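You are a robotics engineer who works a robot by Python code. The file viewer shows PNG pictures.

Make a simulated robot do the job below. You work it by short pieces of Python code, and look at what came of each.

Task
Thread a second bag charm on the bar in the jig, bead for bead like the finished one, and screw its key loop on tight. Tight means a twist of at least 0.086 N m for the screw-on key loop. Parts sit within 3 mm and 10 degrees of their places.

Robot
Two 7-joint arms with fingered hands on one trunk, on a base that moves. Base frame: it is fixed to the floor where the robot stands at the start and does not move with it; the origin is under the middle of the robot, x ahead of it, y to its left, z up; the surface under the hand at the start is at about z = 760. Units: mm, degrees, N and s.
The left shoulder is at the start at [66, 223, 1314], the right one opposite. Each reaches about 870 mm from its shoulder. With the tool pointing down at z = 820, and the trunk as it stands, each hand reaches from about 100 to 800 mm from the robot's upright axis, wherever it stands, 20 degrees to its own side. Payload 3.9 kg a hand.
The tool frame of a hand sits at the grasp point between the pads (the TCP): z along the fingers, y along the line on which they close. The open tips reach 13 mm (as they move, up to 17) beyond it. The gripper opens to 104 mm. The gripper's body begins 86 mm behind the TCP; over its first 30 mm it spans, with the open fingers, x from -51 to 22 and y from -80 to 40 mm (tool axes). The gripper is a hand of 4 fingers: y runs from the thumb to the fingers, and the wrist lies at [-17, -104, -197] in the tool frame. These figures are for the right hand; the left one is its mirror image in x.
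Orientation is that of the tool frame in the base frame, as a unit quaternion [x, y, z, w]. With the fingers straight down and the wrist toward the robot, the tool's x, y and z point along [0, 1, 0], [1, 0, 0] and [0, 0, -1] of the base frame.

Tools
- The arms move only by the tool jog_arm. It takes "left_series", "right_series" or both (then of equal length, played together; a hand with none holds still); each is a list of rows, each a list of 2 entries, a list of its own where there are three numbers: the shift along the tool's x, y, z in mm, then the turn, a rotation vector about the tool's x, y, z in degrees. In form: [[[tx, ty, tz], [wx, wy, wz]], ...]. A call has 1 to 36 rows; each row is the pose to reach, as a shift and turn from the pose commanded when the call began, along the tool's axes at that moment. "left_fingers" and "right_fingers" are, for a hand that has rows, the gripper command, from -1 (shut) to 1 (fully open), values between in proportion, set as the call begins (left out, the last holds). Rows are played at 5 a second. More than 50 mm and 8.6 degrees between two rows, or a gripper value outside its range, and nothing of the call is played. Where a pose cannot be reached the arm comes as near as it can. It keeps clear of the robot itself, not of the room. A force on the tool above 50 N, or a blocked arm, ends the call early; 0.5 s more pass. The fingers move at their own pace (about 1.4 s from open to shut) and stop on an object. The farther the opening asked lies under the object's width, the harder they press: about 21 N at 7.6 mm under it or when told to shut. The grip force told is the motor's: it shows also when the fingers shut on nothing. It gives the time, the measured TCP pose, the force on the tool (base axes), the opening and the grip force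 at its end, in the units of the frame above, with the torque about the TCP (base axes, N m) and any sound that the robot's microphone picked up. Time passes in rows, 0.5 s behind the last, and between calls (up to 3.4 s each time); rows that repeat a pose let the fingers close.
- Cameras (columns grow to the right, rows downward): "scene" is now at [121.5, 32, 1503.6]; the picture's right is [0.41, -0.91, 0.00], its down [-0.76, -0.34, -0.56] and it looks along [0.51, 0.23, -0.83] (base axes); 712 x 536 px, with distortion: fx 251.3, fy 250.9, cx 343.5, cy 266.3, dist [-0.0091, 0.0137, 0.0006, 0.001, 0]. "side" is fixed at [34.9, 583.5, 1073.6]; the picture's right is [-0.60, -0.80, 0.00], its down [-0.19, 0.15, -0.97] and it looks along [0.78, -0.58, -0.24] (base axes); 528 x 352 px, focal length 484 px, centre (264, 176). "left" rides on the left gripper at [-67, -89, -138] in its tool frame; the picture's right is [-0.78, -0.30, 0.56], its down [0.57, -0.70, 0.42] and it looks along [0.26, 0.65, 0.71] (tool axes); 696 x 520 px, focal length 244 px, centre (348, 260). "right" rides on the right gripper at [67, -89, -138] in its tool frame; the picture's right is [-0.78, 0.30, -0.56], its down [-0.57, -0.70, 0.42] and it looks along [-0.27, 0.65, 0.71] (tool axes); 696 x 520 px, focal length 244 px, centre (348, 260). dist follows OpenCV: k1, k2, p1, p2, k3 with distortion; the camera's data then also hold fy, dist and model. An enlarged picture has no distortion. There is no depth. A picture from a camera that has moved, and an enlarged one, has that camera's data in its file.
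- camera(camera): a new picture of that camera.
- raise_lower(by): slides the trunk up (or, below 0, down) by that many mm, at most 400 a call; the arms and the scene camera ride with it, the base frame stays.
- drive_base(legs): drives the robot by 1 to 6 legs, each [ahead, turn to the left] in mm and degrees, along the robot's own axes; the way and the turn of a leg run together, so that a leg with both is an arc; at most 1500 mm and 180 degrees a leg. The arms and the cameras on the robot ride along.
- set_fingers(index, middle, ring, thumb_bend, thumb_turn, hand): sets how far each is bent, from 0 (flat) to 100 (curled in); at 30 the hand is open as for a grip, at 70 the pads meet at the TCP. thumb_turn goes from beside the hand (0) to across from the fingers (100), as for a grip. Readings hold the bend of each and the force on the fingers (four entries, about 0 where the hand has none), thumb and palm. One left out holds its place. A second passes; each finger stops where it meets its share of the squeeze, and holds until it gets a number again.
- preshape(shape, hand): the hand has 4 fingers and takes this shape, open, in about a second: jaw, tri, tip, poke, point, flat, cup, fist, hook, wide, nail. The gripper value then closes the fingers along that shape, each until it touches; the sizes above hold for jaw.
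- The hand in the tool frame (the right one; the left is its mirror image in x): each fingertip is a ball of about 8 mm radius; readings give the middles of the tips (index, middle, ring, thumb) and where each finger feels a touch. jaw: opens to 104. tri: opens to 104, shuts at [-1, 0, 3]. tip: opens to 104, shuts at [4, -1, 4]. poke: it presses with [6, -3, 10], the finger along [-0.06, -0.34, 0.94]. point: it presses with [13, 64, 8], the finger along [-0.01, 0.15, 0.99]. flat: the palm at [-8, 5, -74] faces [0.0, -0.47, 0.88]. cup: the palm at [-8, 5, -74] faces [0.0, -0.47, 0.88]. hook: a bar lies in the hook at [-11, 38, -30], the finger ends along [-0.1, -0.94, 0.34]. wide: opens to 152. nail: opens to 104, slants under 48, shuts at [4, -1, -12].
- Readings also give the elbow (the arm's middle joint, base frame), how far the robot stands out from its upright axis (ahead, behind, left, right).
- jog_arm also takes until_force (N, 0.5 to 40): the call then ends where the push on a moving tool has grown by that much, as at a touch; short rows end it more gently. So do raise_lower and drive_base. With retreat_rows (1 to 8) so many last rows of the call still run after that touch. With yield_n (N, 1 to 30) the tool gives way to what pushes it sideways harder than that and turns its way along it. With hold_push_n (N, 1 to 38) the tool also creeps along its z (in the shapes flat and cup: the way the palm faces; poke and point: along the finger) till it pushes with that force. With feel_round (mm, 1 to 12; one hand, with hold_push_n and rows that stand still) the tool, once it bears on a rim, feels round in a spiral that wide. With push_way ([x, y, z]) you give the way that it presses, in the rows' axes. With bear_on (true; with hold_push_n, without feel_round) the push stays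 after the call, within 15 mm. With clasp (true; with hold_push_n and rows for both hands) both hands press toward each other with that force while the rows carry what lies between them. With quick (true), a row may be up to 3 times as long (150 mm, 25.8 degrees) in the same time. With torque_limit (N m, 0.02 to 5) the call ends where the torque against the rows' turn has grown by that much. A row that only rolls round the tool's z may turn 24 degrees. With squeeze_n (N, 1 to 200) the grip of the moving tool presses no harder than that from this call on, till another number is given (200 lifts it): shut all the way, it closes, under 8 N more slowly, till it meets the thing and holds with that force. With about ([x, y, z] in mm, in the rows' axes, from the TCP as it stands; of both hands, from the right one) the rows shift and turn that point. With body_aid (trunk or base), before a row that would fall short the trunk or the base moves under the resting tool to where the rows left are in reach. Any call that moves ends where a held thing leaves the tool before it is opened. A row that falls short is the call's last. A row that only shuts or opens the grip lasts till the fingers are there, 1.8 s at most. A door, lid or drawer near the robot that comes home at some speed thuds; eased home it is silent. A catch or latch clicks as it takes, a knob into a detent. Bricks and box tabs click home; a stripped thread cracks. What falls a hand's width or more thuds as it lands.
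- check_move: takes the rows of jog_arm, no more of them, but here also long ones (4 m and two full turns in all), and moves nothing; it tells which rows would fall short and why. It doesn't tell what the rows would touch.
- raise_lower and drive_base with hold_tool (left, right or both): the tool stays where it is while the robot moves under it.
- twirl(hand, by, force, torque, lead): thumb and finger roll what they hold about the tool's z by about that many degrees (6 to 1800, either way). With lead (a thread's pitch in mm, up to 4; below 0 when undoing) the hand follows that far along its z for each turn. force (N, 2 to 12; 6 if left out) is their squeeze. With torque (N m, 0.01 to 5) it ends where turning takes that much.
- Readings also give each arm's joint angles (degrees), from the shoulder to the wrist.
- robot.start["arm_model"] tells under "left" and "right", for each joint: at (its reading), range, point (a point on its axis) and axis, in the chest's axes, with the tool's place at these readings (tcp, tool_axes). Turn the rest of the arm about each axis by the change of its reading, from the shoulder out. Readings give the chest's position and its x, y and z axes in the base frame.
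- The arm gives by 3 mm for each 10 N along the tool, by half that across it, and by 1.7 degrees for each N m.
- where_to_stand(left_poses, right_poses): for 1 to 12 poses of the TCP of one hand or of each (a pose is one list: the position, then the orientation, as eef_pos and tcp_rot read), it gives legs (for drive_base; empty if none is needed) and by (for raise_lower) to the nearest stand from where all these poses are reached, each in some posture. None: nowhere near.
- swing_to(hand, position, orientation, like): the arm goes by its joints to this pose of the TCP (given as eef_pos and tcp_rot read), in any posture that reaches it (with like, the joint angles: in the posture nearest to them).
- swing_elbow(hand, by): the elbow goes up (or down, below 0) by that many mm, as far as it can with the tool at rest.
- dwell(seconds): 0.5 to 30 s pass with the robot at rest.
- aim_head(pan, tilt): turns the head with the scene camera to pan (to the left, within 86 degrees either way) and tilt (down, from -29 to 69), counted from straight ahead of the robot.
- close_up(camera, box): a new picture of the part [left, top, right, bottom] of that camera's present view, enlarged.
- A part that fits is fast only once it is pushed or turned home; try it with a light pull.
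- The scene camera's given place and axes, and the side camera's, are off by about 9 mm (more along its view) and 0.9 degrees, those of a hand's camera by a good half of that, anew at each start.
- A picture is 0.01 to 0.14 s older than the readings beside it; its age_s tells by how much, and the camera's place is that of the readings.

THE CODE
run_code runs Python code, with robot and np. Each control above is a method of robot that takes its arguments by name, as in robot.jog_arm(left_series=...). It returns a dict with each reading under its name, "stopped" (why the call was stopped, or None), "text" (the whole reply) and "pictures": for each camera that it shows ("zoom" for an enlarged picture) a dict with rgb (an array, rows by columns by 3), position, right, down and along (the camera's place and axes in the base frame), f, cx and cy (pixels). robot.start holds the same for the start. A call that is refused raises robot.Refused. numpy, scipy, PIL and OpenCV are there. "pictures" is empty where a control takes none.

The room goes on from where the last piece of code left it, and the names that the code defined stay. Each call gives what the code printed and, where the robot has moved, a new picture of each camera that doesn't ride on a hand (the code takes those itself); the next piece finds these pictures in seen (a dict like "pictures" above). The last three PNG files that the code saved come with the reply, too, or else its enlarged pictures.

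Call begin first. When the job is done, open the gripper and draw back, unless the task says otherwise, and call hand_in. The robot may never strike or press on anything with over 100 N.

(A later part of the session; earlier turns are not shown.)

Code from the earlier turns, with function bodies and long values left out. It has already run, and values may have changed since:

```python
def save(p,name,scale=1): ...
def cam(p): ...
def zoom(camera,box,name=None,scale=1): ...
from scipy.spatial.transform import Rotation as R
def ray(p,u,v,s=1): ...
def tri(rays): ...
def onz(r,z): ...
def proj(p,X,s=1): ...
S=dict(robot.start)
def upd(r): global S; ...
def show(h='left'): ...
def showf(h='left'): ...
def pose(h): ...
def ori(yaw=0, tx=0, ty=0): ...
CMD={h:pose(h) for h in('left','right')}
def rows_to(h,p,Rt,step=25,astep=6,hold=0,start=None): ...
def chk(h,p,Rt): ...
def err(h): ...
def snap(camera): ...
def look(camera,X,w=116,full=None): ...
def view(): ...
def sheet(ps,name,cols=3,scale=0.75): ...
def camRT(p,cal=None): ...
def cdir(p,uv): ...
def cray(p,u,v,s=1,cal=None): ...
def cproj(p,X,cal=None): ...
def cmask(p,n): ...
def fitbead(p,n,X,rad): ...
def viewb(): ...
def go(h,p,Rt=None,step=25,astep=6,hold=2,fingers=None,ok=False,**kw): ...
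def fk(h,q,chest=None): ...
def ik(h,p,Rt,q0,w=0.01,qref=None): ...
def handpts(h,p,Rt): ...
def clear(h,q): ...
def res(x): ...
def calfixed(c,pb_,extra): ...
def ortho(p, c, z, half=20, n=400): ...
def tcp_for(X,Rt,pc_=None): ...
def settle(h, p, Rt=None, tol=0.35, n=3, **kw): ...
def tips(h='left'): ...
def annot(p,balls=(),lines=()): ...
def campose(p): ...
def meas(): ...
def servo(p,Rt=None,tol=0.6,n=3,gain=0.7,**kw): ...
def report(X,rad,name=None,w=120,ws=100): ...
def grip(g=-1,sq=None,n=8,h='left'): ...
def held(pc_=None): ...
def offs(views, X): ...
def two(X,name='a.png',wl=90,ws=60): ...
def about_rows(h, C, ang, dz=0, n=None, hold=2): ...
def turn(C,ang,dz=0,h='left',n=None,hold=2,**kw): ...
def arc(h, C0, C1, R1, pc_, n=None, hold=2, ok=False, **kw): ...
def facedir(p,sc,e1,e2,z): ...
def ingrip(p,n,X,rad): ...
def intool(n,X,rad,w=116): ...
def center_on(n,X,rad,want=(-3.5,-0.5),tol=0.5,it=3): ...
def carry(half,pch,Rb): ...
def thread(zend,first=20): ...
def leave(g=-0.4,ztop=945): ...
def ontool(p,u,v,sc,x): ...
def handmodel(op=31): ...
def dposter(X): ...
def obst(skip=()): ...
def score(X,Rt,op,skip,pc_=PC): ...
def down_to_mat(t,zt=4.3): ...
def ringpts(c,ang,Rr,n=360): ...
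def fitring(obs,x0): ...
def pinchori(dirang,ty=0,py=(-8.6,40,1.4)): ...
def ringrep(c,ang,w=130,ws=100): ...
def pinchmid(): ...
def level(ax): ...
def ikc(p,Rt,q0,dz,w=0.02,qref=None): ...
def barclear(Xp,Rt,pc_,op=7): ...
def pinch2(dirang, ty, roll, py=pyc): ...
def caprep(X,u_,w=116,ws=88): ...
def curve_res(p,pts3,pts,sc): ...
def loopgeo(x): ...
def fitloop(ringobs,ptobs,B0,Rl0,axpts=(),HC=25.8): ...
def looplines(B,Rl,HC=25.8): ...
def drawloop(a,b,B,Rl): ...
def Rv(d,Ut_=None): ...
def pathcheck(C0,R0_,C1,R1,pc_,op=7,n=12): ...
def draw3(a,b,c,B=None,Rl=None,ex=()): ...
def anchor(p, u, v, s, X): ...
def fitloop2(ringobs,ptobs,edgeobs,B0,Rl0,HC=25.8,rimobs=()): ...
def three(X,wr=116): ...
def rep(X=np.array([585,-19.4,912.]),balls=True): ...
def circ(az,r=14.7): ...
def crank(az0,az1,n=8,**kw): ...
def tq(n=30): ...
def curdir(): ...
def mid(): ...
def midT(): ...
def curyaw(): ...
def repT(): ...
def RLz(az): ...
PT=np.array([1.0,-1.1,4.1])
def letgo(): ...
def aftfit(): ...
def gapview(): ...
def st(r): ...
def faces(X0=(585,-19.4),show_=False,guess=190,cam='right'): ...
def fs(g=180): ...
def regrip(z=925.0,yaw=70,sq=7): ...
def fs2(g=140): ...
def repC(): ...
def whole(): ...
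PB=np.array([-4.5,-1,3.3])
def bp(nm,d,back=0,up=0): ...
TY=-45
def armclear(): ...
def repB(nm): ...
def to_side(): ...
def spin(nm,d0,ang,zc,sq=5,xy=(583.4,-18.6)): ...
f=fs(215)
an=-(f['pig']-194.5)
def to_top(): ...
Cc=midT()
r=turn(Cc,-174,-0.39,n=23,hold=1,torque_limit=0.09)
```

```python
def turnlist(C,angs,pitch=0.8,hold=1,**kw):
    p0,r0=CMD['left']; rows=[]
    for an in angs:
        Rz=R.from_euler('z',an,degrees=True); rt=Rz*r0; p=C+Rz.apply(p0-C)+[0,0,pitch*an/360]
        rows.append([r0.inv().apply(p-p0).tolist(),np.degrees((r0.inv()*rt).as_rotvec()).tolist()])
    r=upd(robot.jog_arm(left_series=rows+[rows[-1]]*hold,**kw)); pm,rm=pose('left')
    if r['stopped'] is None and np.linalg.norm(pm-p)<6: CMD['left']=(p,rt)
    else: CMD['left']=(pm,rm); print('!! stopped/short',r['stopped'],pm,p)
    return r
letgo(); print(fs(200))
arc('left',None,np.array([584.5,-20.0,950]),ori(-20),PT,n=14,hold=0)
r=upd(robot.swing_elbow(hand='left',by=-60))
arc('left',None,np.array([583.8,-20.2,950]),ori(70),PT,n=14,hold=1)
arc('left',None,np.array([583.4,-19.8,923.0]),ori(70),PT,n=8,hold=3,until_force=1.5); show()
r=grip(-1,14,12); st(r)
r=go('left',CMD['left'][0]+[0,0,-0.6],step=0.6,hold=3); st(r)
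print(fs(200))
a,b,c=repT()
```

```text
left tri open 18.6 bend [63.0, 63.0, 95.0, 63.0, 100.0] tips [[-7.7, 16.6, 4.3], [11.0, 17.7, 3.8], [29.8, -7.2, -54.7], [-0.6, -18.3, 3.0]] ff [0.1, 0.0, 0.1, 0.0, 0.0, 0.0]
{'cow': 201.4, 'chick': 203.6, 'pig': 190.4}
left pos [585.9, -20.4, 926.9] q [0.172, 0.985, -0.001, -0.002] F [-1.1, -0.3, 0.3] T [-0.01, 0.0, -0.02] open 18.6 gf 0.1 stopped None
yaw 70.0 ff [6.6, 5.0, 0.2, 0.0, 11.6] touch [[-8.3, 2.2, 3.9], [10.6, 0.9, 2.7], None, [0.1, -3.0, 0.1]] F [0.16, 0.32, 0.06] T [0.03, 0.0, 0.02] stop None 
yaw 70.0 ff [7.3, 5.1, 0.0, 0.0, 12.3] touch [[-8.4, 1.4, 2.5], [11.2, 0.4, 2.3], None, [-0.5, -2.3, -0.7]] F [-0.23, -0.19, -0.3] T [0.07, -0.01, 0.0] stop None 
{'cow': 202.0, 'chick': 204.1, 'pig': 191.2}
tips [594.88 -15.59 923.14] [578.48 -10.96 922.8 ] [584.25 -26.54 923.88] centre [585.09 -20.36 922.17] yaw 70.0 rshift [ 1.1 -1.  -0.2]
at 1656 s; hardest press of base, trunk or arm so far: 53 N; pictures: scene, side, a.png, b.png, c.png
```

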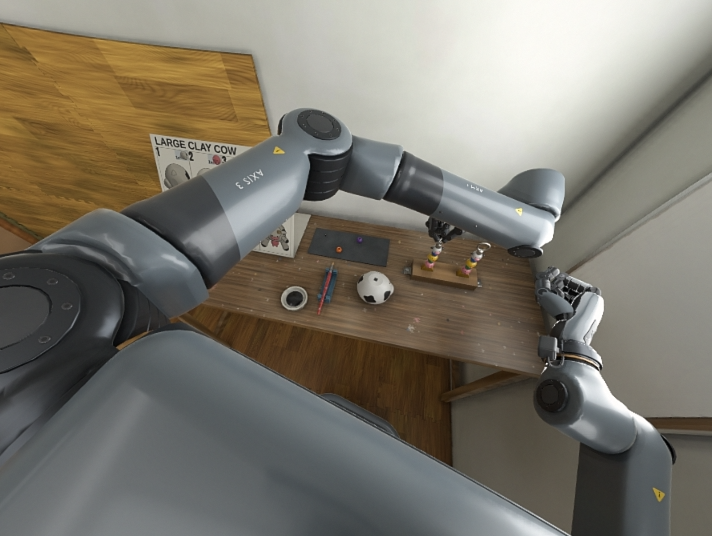

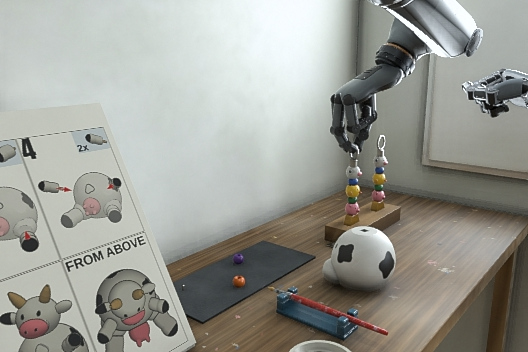

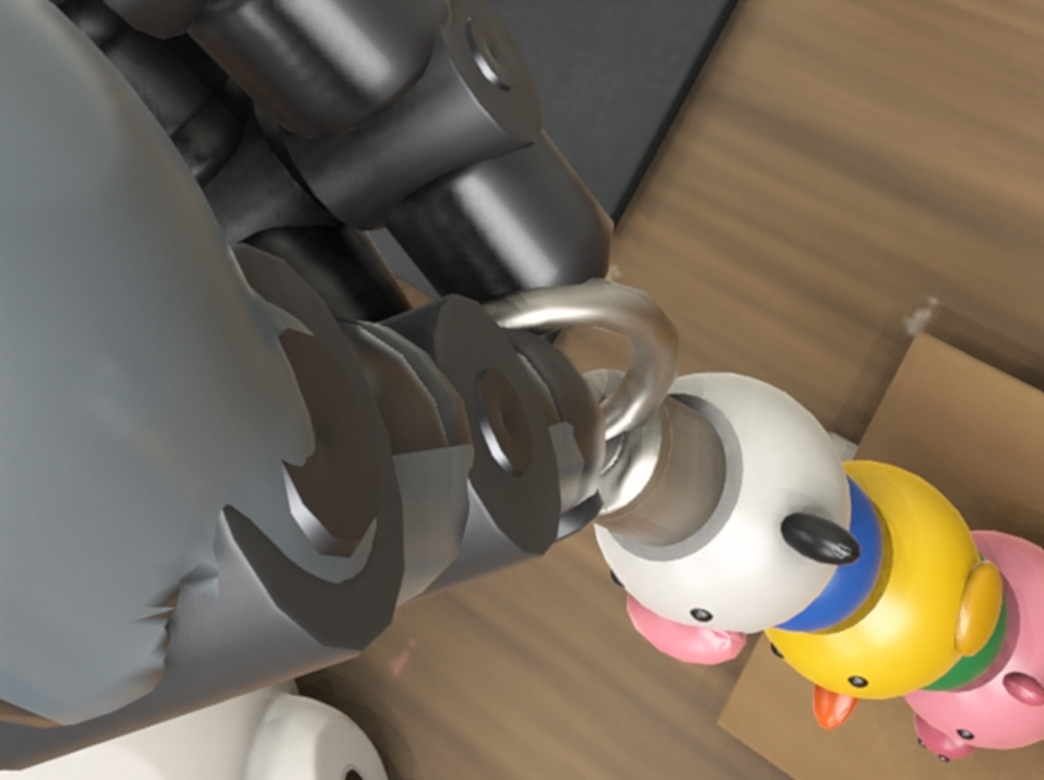

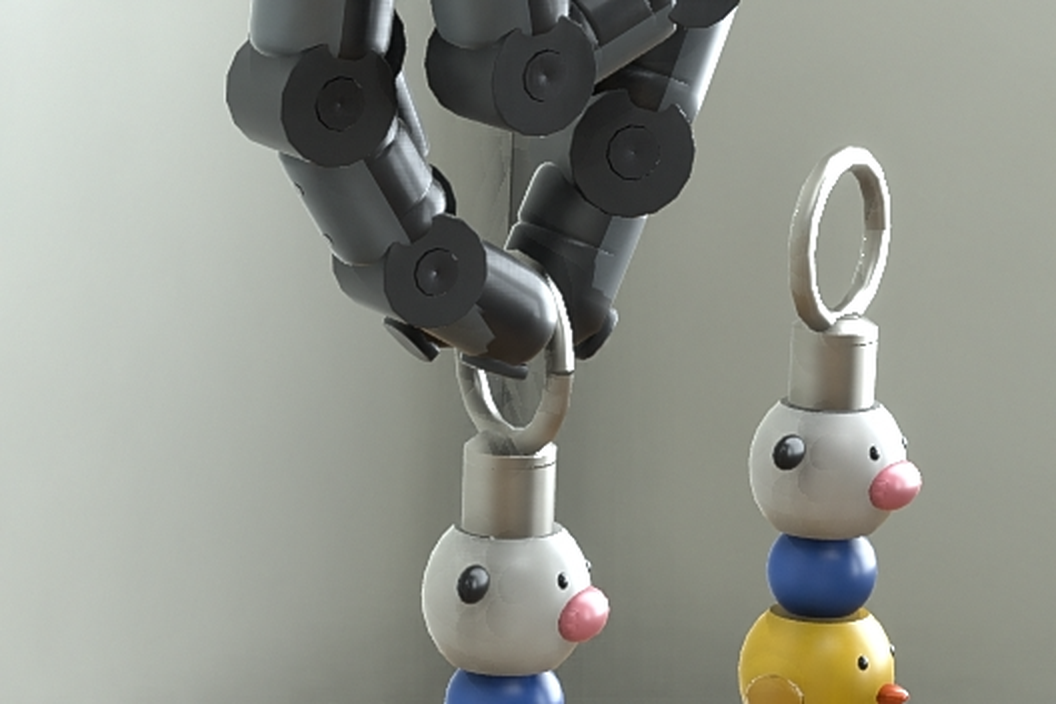

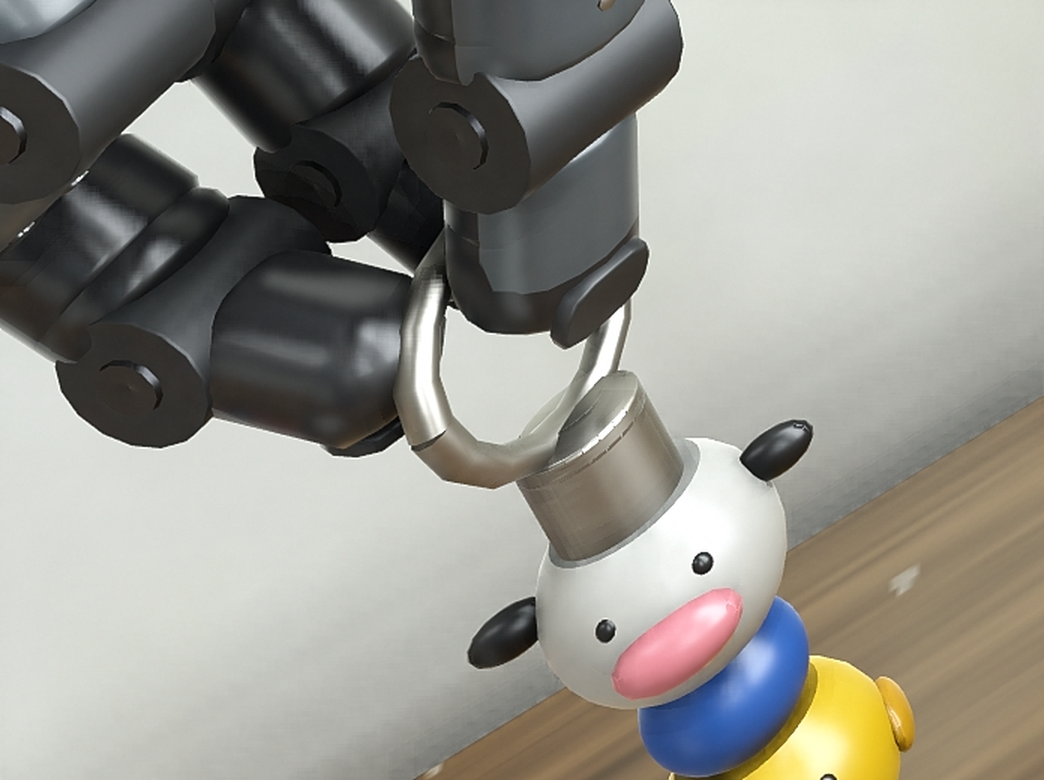

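```python
Cc=midT()
angs=list(-np.linspace(7.5,142.5,19))+list(-np.linspace(146.25,180,10))
r=turnlist(Cc,angs,hold=0,torque_limit=0.12); st(r)
Ts=[]
for i in range(6):
    p=upd(robot.dwell(seconds=0.5)); Ts.append(p['left_wrist_torque'][2])
print(Ts,S['left_finger forces']); print(fs(195)); 
a,b,c=repT()
```

```text
yaw -110.0 ff [11.5, 1.6, 0.0, 0.0, 12.6] touch [[-9.0, 3.4, 2.9], [10.7, -0.9, 2.9], None, [1.3, -2.8, -2.6]] F None T [-0.09, 0.04, 0.11] stop None 
[0.13, 0.11, 0.1, 0.09, 0.12, 0.09] [10.5, 2.3, 0.0, 0.1, 12.4, 0.0]
{'cow': 182.2, 'chick': 187.3, 'pig': 184.9}
tips [573.45 -25.98 922.98] [589.45 -31.13 922.67] [583.91 -15.3  923.38] centre [583.21 -21.33 921.42] yaw -110.0 rshift [ 1.2 -1.1 -0.2]
at 1666 s; hardest press of base, trunk or arm so far: 53 N; pictures: scene, side, a.png, b.png, c.png
```

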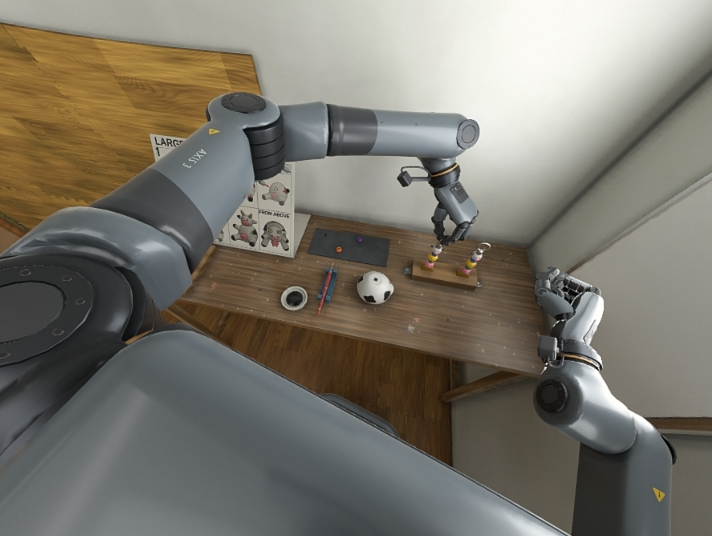

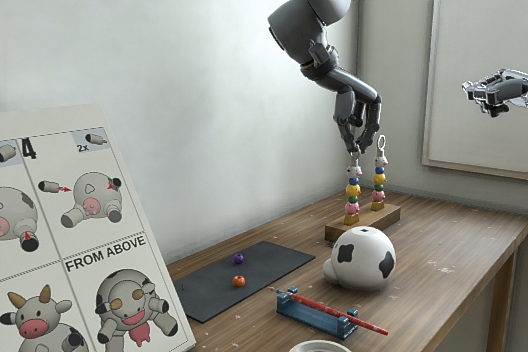

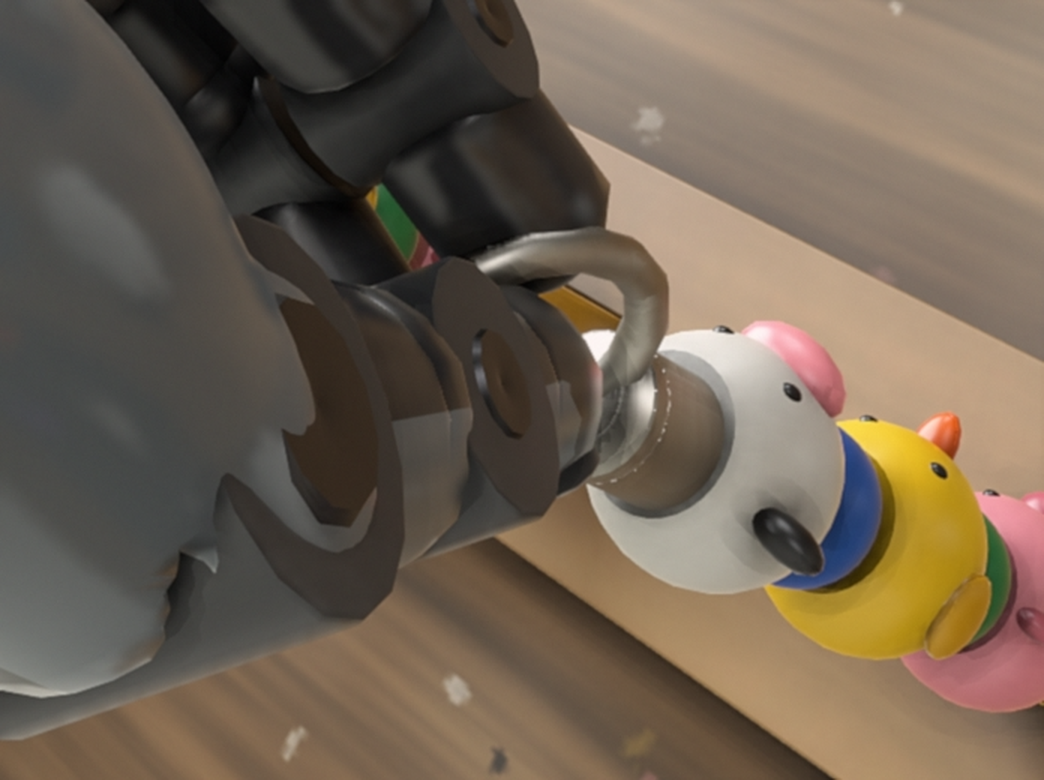

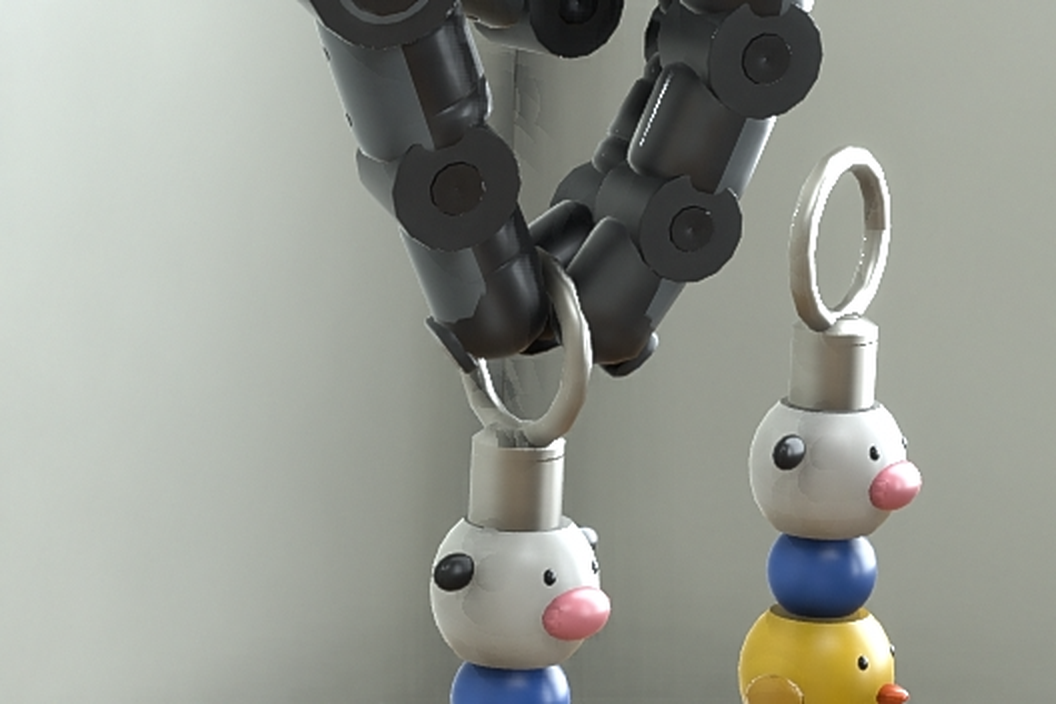

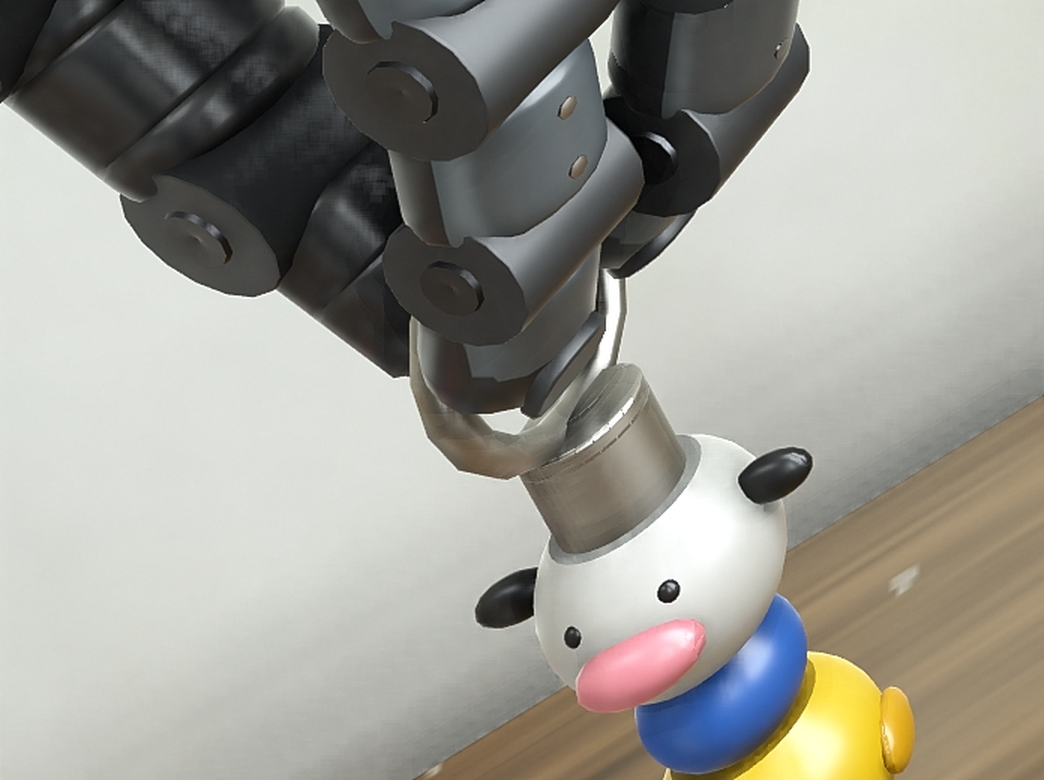

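```python
tq(8)
Cc=midT()
r=turn(Cc,+8,-0.7,n=4,hold=2); st(r)
letgo(); 
print(fs(195),fs(195)); 
a,b,c=repT()
```

```text
torque [-0.0713, 0.025, 0.0688] +- [0.0069, 0.0081, 0.0048] force [-0.14 -0.32 -0.11] ff [ 9.61  2.51  0.05  0.02 11.4   0.01] clock 1670.4
yaw -102.0 ff [7.6, 4.2, 0.0, 0.0, 10.8] touch [[-8.9, 1.4, 1.6], [10.7, 1.1, 2.9], None, [-0.2, -3.2, -2.3]] F [-0.05, -0.57, -0.22] T [-0.07, -0.01, 0.06] stop None 
left tri open 19.5 bend [64.0, 64.0, 95.0, 63.0, 100.0] tips [[-8.3, 16.2, 3.6], [11.2, 17.2, 3.1], [29.2, -5.5, -55.5], [-0.3, -17.9, 2.3]] ff [0.0, 0.0, 0.1, 0.0, 0.0, 0.0]
{'cow': 181.4, 'chick': 186.0, 'pig': 185.9} {'cow': 181.1, 'chick': 186.0, 'pig': 185.9}
tips [572.07 -34.42 946.87] [590.94 -39.45 947.35] [586.98  -2.73 948.08] centre [584.76 -19.43 946.32] yaw -102.0 rshift [ 1.2 -1.   0. ]
at 1676 s; hardest press of base, trunk or arm so far: 53 N; pictures: scene, side, a.png, b.png, c.png
```

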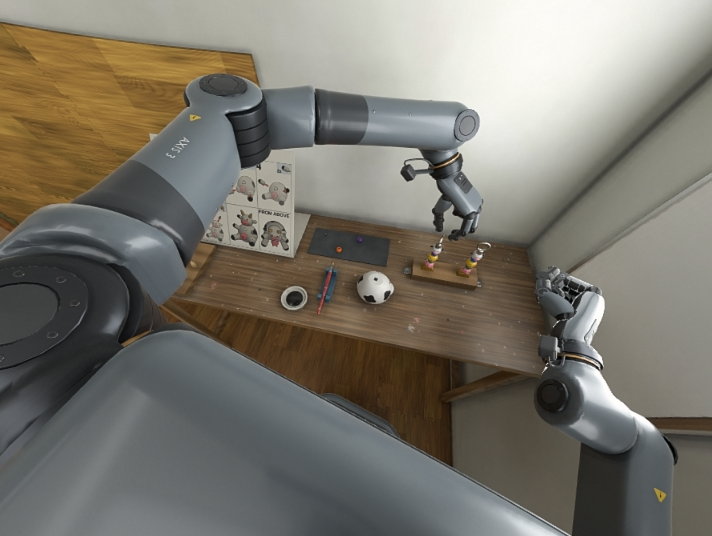

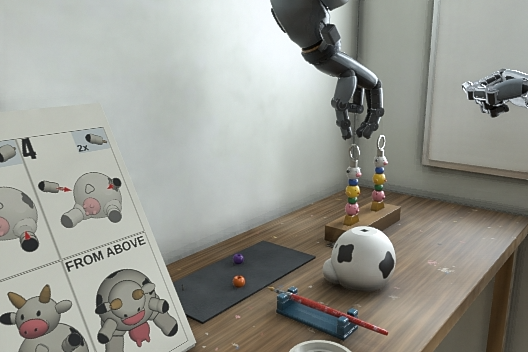

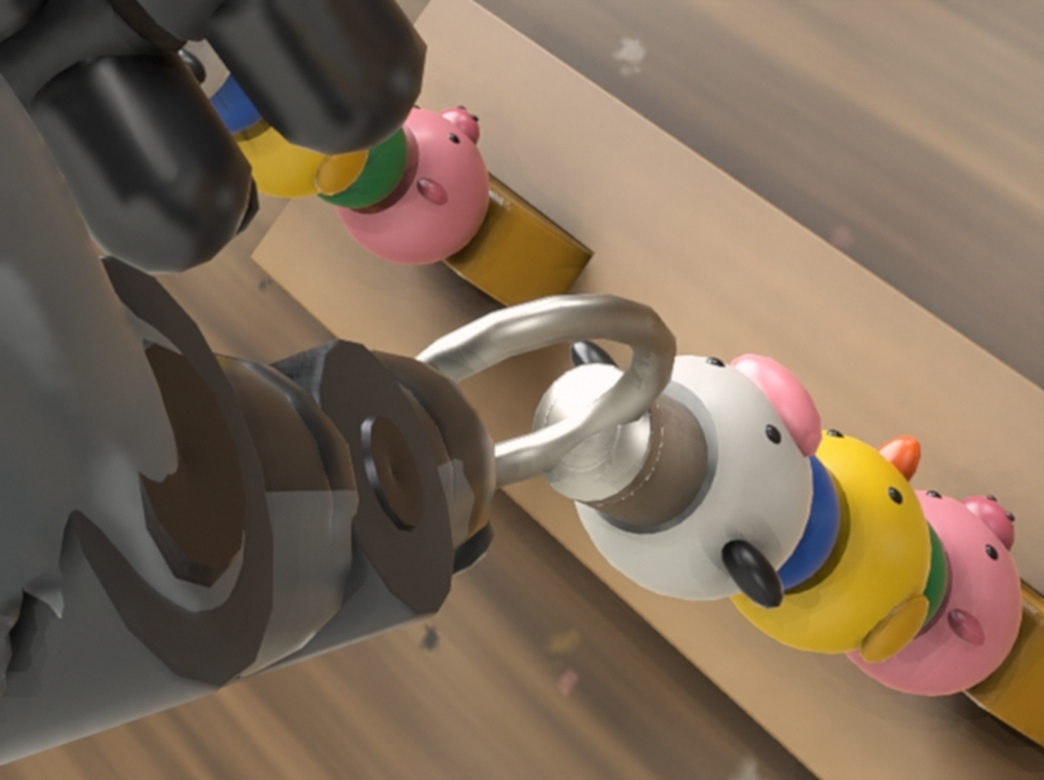

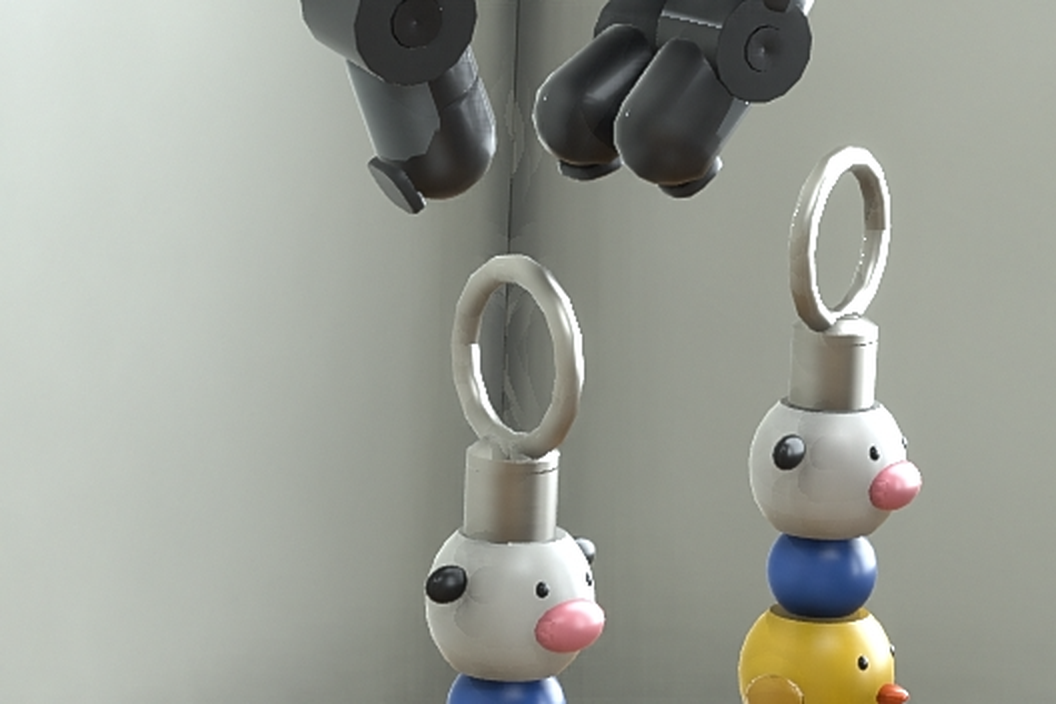

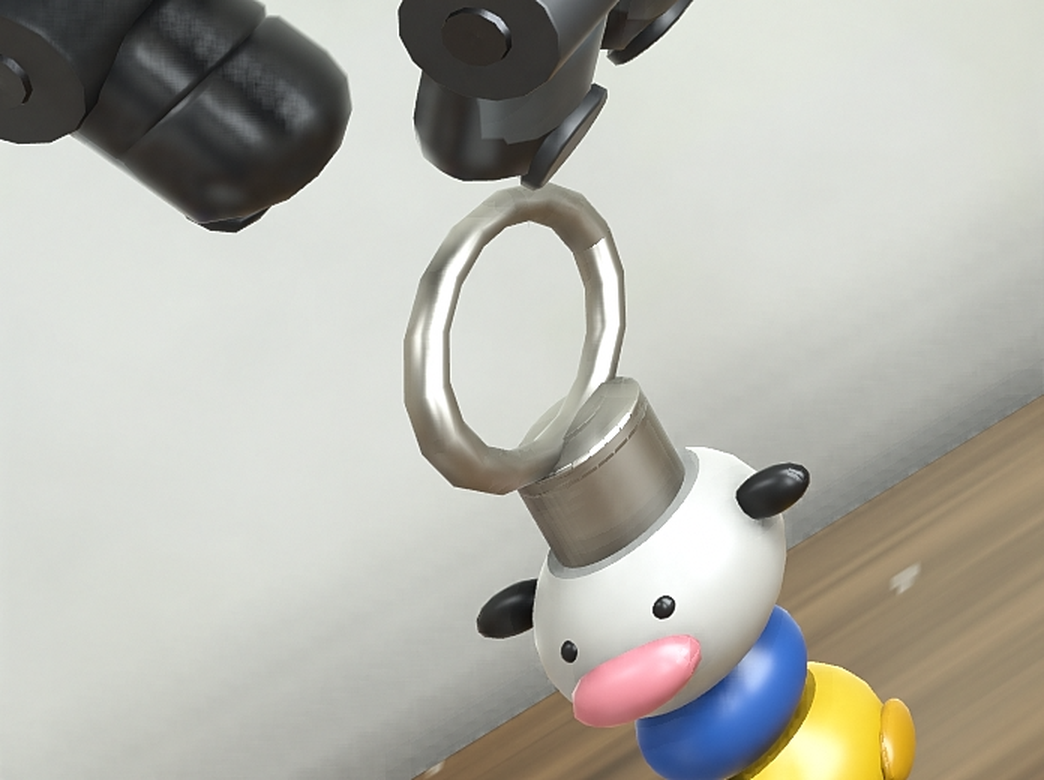

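```python
def regrip2(yaw,sq,z=923.0,xy=(583.4,-19.8)):
    arc('left',None,np.array([584.5,-20.0,950]),ori(-20),PT,n=14,hold=0)
    r=upd(robot.swing_elbow(hand='left',by=-60))
    arc('left',None,np.array([583.8,-20.2,950]),ori(yaw),PT,n=14,hold=1)
    arc('left',None,np.array([xy[0],xy[1],z]),ori(yaw),PT,n=8,hold=3,until_force=1.5); show()
    r=grip(-1,sq,12); st(r)
    r=go('left',CMD['left'][0]+[0,0,-0.6],step=0.6,hold=3); st(r)
regrip2(73,19)
print(fs(190))
Cc=midT()
r=turnlist(Cc,list(-np.linspace(3,36,12)),hold=0,torque_limit=0.14); st(r)
Ts=[]
for i in range(4):
    p=upd(robot.dwell(seconds=0.5)); Ts.append(p['left_wrist_torque'][2])
print(Ts,S['left_finger forces']); print(fs(185)); 
a,b,c=repT()
```

```text
left pos [585.1, -19.2, 928.7] q [0.15, 0.989, -0.001, -0.002] F [0.5, 1.0, 0.4] T [0.01, 0.01, -0.02] open 19.5 gf 0.0 stopped None
yaw 73.0 ff [8.0, 9.7, 0.1, 0.0, 17.2] touch [[-8.0, 1.9, 2.9], [11.3, 2.5, 4.5], None, [0.5, -1.2, -0.3]] F [0.22, 0.29, -0.03] T [0.08, 0.02, -0.03] stop None 
yaw 73.0 ff [8.1, 9.8, 0.0, 0.0, 17.2] touch [[-8.1, 3.6, 3.2], [11.9, 2.8, 3.3], None, [0.6, -1.4, -0.3]] F [-0.03, 0.55, 0.06] T [0.05, 0.02, -0.03] stop None 
{'cow': 183.4, 'chick': 188.0, 'pig': 187.9}
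yaw 37.0 ff [13.0, 5.8, 0.0, 0.0, 18.8] touch [[-6.7, 5.5, 3.8], [9.9, -2.0, 0.9], None, [2.6, -2.0, -1.0]] F None T [0.06, -0.1, 0.12] stop None 
[0.11, 0.13, 0.11, 0.11] [12.8, 5.4, 0.1, 0.0, 18.0, 0.1]
{'cow': 173.6, 'chick': 178.7, 'pig': 185.7}
tips [598.94 -20.41 923.82] [583.1   -8.95 924.07] [580.81 -22.48 924.21] centre [584.93 -19.97 922.52] yaw 37.0 rshift [ 1.2 -1.  -0.2]
at 1698 s; hardest press of base, trunk or arm so far: 53 N; pictures: scene, side, a.png, b.png, c.png
```

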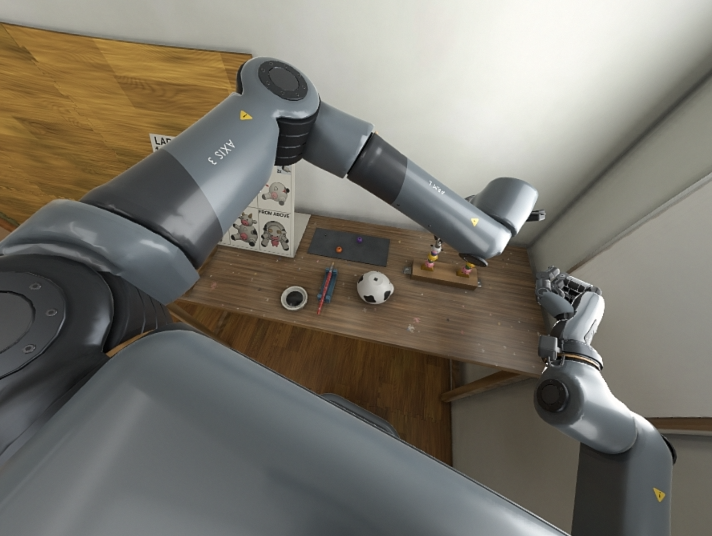

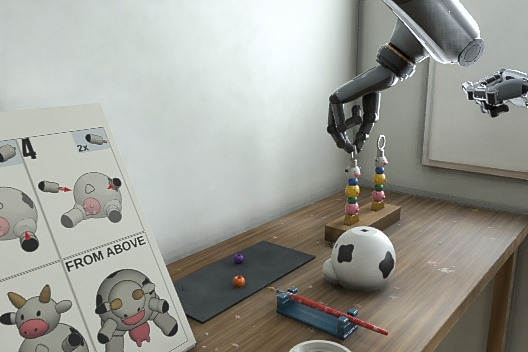

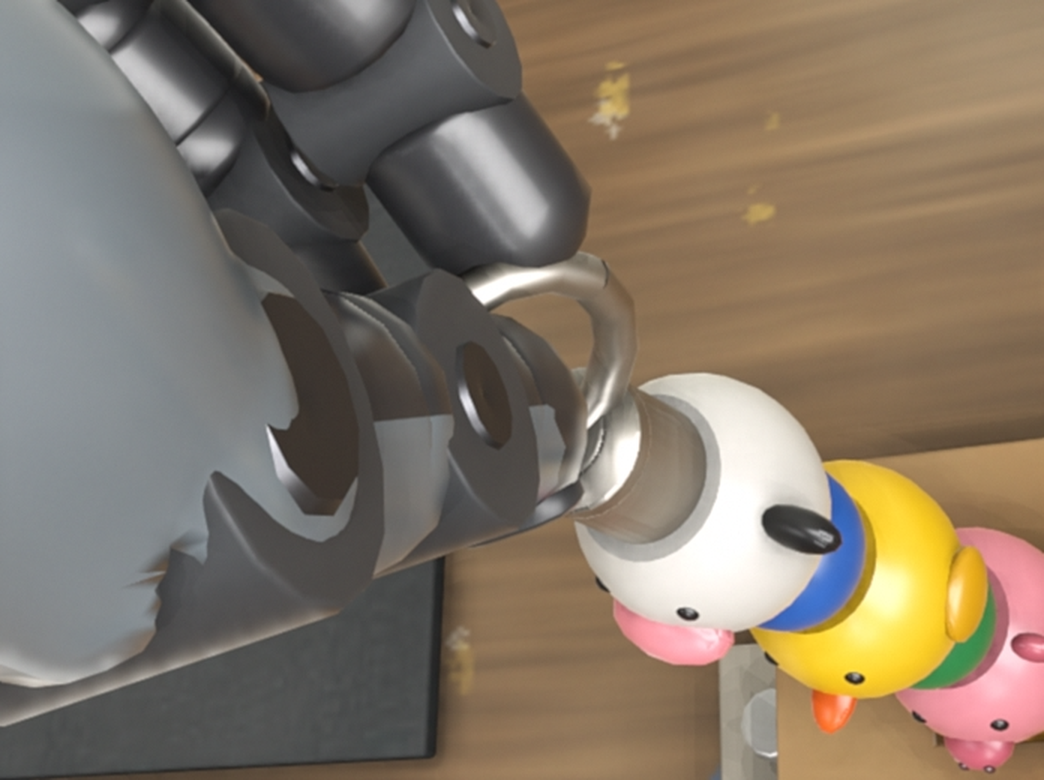

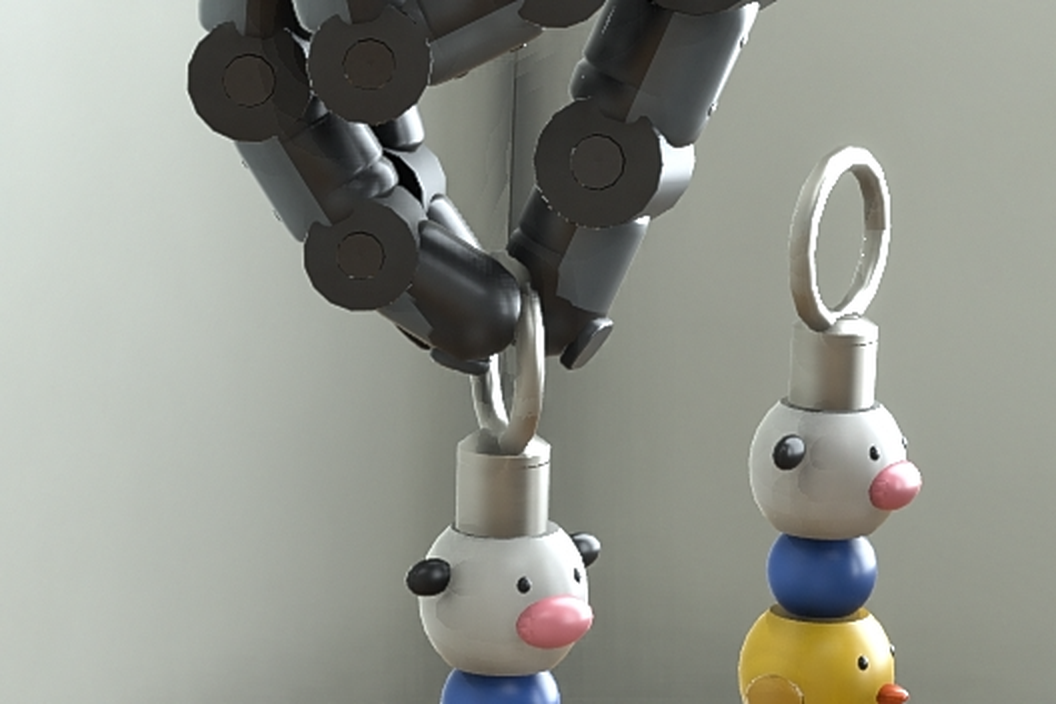

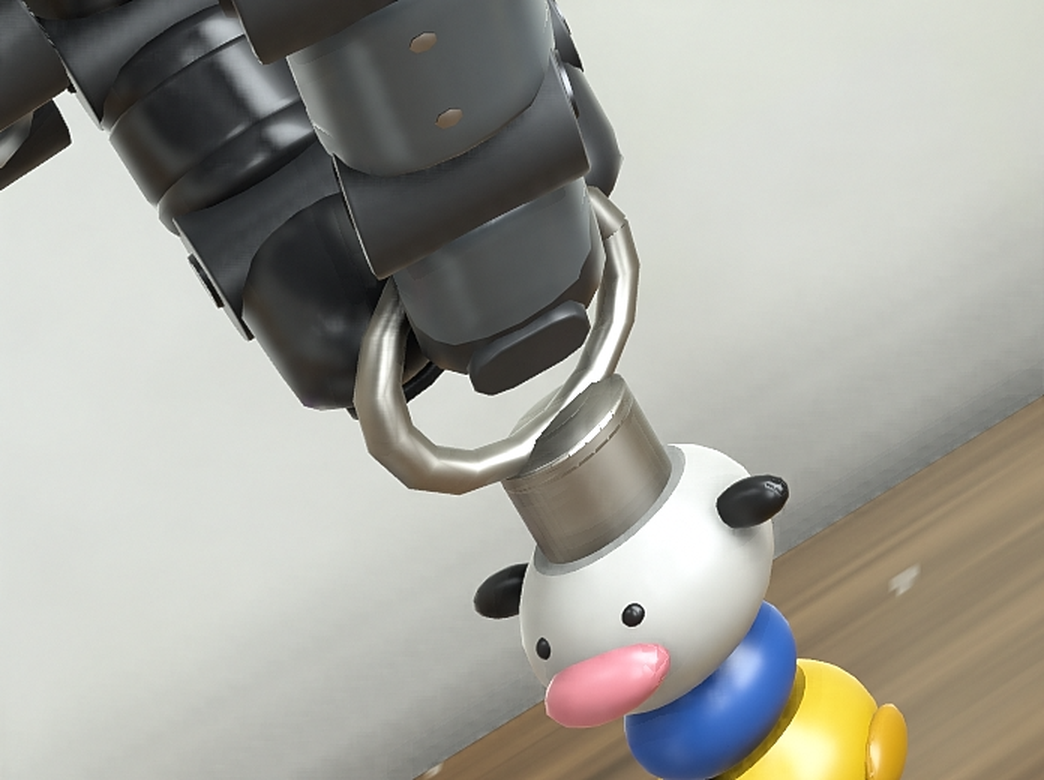

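```python
r=grip(-1,21,3); st(r)
Cc=midT()
r=turnlist(Cc,list(-np.linspace(5,50,10)),hold=0,torque_limit=0.075); st(r)
Ts=[]
for i in range(4):
    p=upd(robot.dwell(seconds=0.5)); Ts.append(p['left_wrist_torque'][2])
print(Ts,S['left_finger forces']); print(fs(175),fs2()); 
a,b,c=repT()
```

```text
yaw 37.0 ff [13.8, 5.8, 0.0, 0.0, 19.5] touch [[-7.0, 5.6, 3.8], [10.6, -0.1, 1.6], None, [1.8, -2.3, -1.8]] F [0.14, 0.39, -0.24] T [0.03, -0.09, 0.12] stop None 
yaw -13.0 ff [0.0, 0.0, 0.0, 0.0, 0.0] touch None F None T [0.06, 0.0, 0.01] stop None 
[0.05, 0.0, 0.03, 0.03] [0.0, 0.1, 0.0, 0.0, 0.0, 0.0]
{'cow': None, 'chick': None, 'pig': None} {'cow': None, 'chick': None, 'pig': None}
tips [586.9  -28.82 925.51] [587.8  -11.79 926.  ] [586.57 -20.85 927.86] centre [583.19 -20.27 923.87] yaw -13.0 rshift [ 1.2 -1.  -0.2]
at 1703 s; hardest press of base, trunk or arm so far: 53 N; pictures: scene, side, a.png, b.png, c.png
```

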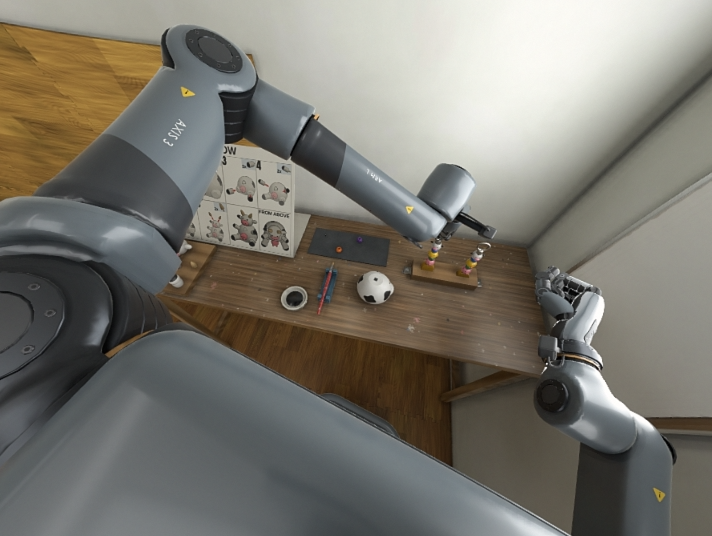

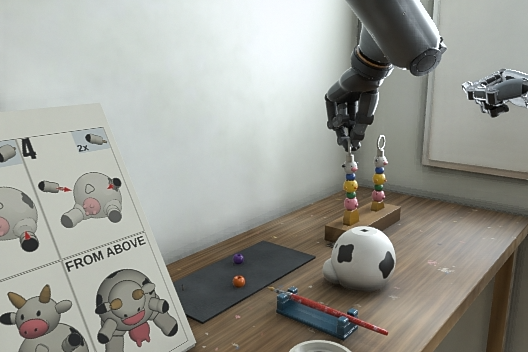

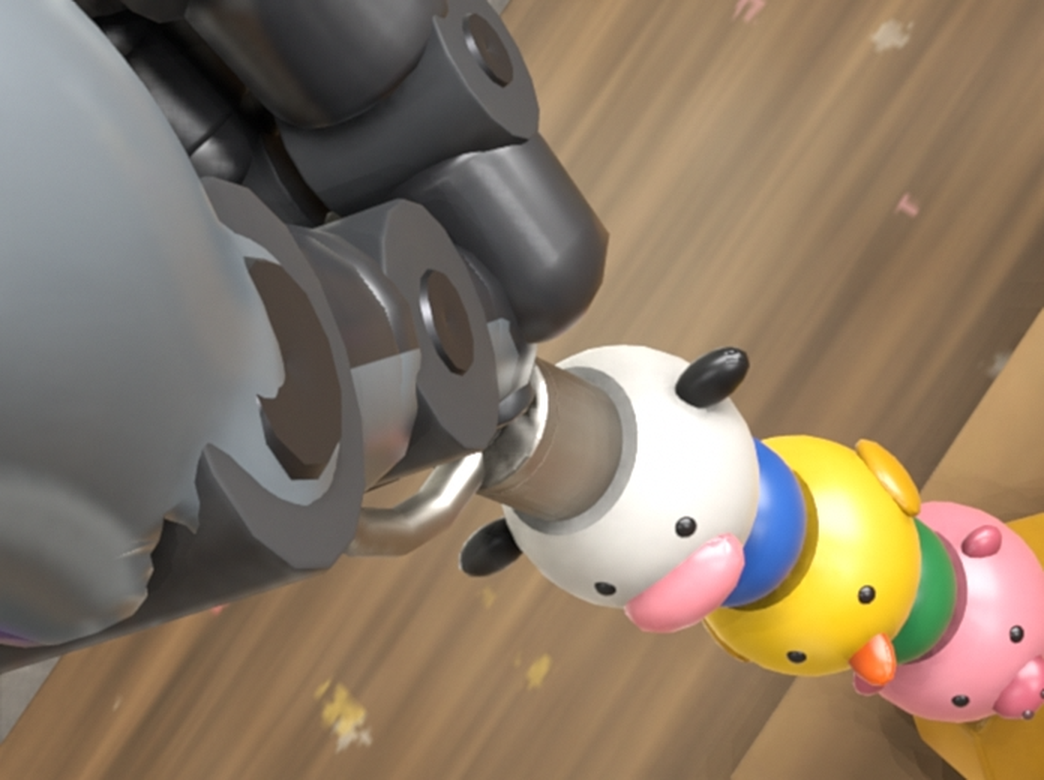

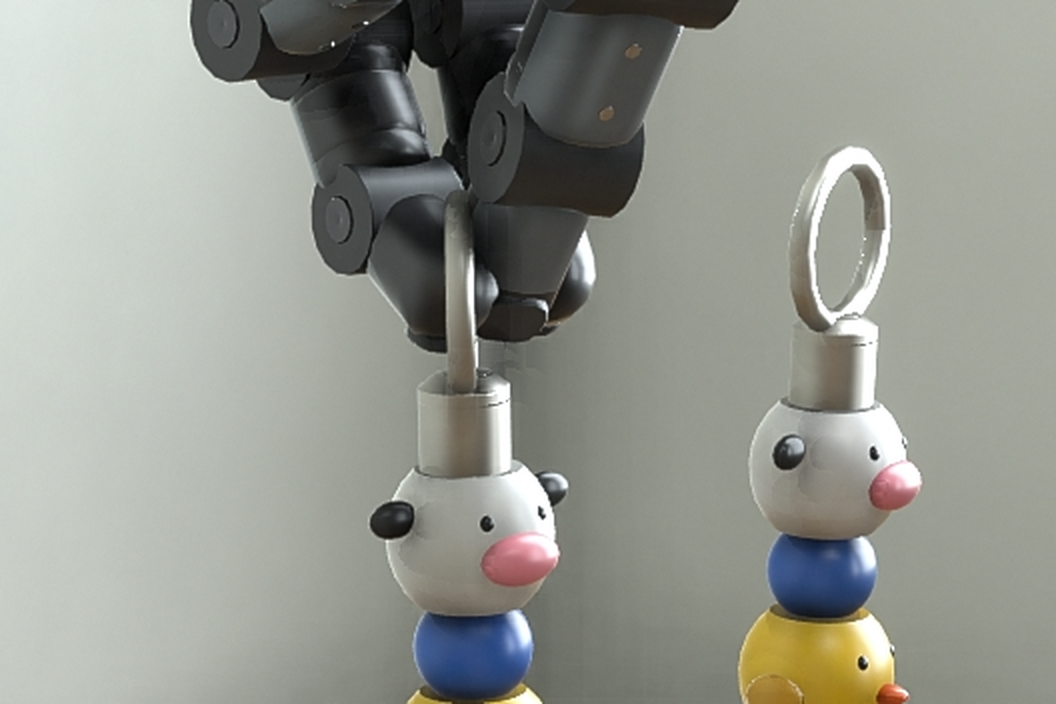

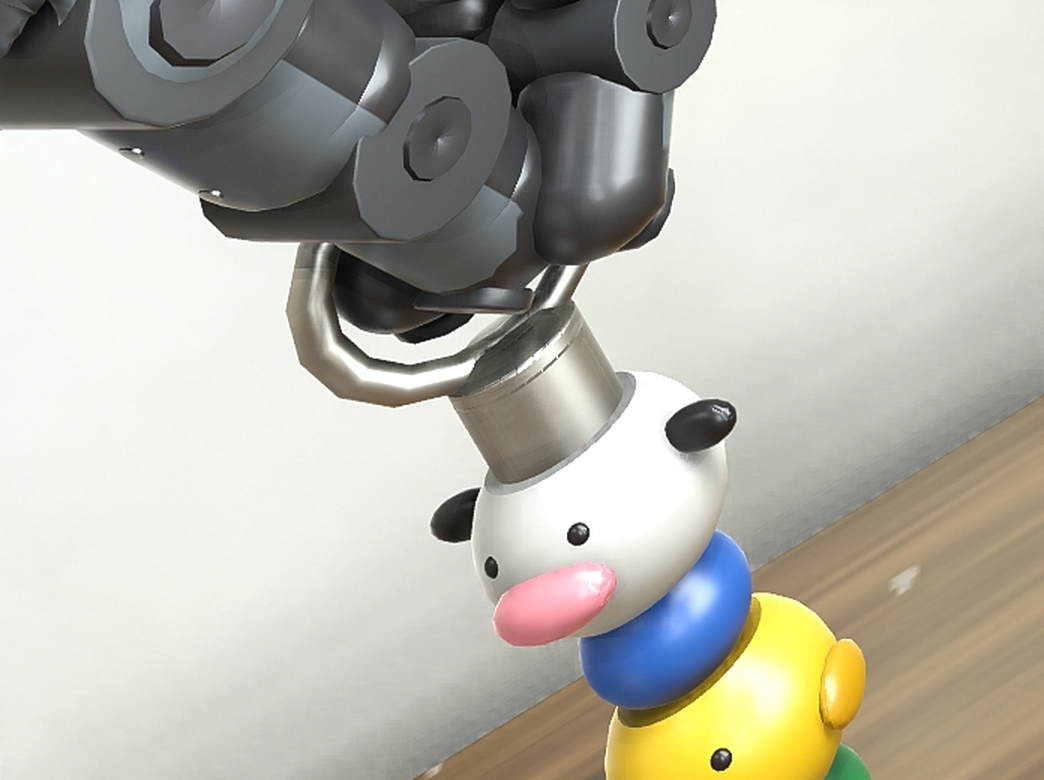

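```python
print(r['text']); showf()
a=look('right',np.array([585,-19.4,800.]),116); b=look('side',np.array([590,-40,805.]),88); c=look('left',np.array([585,-19.4,790.]),116)
draw3(a,b,c)
```

```text
clock: 1701.4
left_eef_pos: [586.7, -22.0, 927.2]
left_tcp_rot: [0.783, 0.622, 0.0, -0.003]
left_force: [0.2, 0.3, 0.3]
left_wrist_torque: [0.06, 0.0, 0.01]
left_opening: 0.3
left_gripper_force: 16.5
left_shape: tri
left_bend: [71.0, 72.0, 100.0, 72.0, 100.0]
left_finger forces: [0.0, 0.0, 0.0, 0.0, 0.0, 0.1]
left_fingertips: [[-6.6, 6.4, 2.0], [10.3, 1.5, 2.0], [30.3, -4.4, -64.7], [1.6, 0.6, -0.4]]
left_joint angles: [92.9, 43.5, -105.5, 107.8, 46.8, -52.3, 93.1]
left_elbow: [365.5, 313.3, 1262.2]
right_eef_pos: [499.0, -197.0, 989.8]
right_tcp_rot: [0.72, 0.423, 0.55, -0.033]
right_force: [0.3, 0.1, -0.3]
right_wrist_torque: [0.02, -0.04, 0.0]
right_opening: 0.0
right_gripper_force: 0.0
right_shape: fist
right_bend: [100.0, 100.0, 100.0, 86.0, 85.0]
right_finger forces: [0.0, 0.0, 0.1, 0.1, 0.1, 0.0]
right_fingertips: [[8.6, -5.6, -55.9], [-11.3, -6.4, -56.8], [-30.3, -10.3, -61.2], [20.3, 17.0, -18.9]]
right_joint angles: [-29.8, 12.4, 3.6, 131.3, -151.9, 16.6, -137.5]
right_elbow: [-56.5, -279.5, 950.2]
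left joints allow a turn about the tool's z of: [40.0, -130.0]
trunk travel left (down, up): [-661.0, 279.0]
robot x, y, heading: [0.6, 1.0, 0.0]
stands out: [636.0, 235.0, 385.0, 345.0]
chest position: [-0.0, -0.1, 1208.0]
chest axes: [[1.0, 0.0023, -0.0003], [-0.0023, 1.0, -0.0001], [0.0003, 0.0001, 1.0]]
head pan, tilt: [24.1, 56.2]
hardest press of base, trunk or arm so far: 53 N
stops so far: 1
left tri open 0.3 bend [71.0, 72.0, 100.0, 71.0, 100.0] tips [[-6.5, 4.4, 2.4], [10.3, 1.5, 2.0], [30.3, -4.4, -64.7], [1.2, 2.3, 0.1]] ff [0.0, 0.1, 0.0, 0.0, 0.0, 0.0]
at 1703 s; hardest press of base, trunk or arm so far: 53 N; pictures: a.png, b.png, c.png
```

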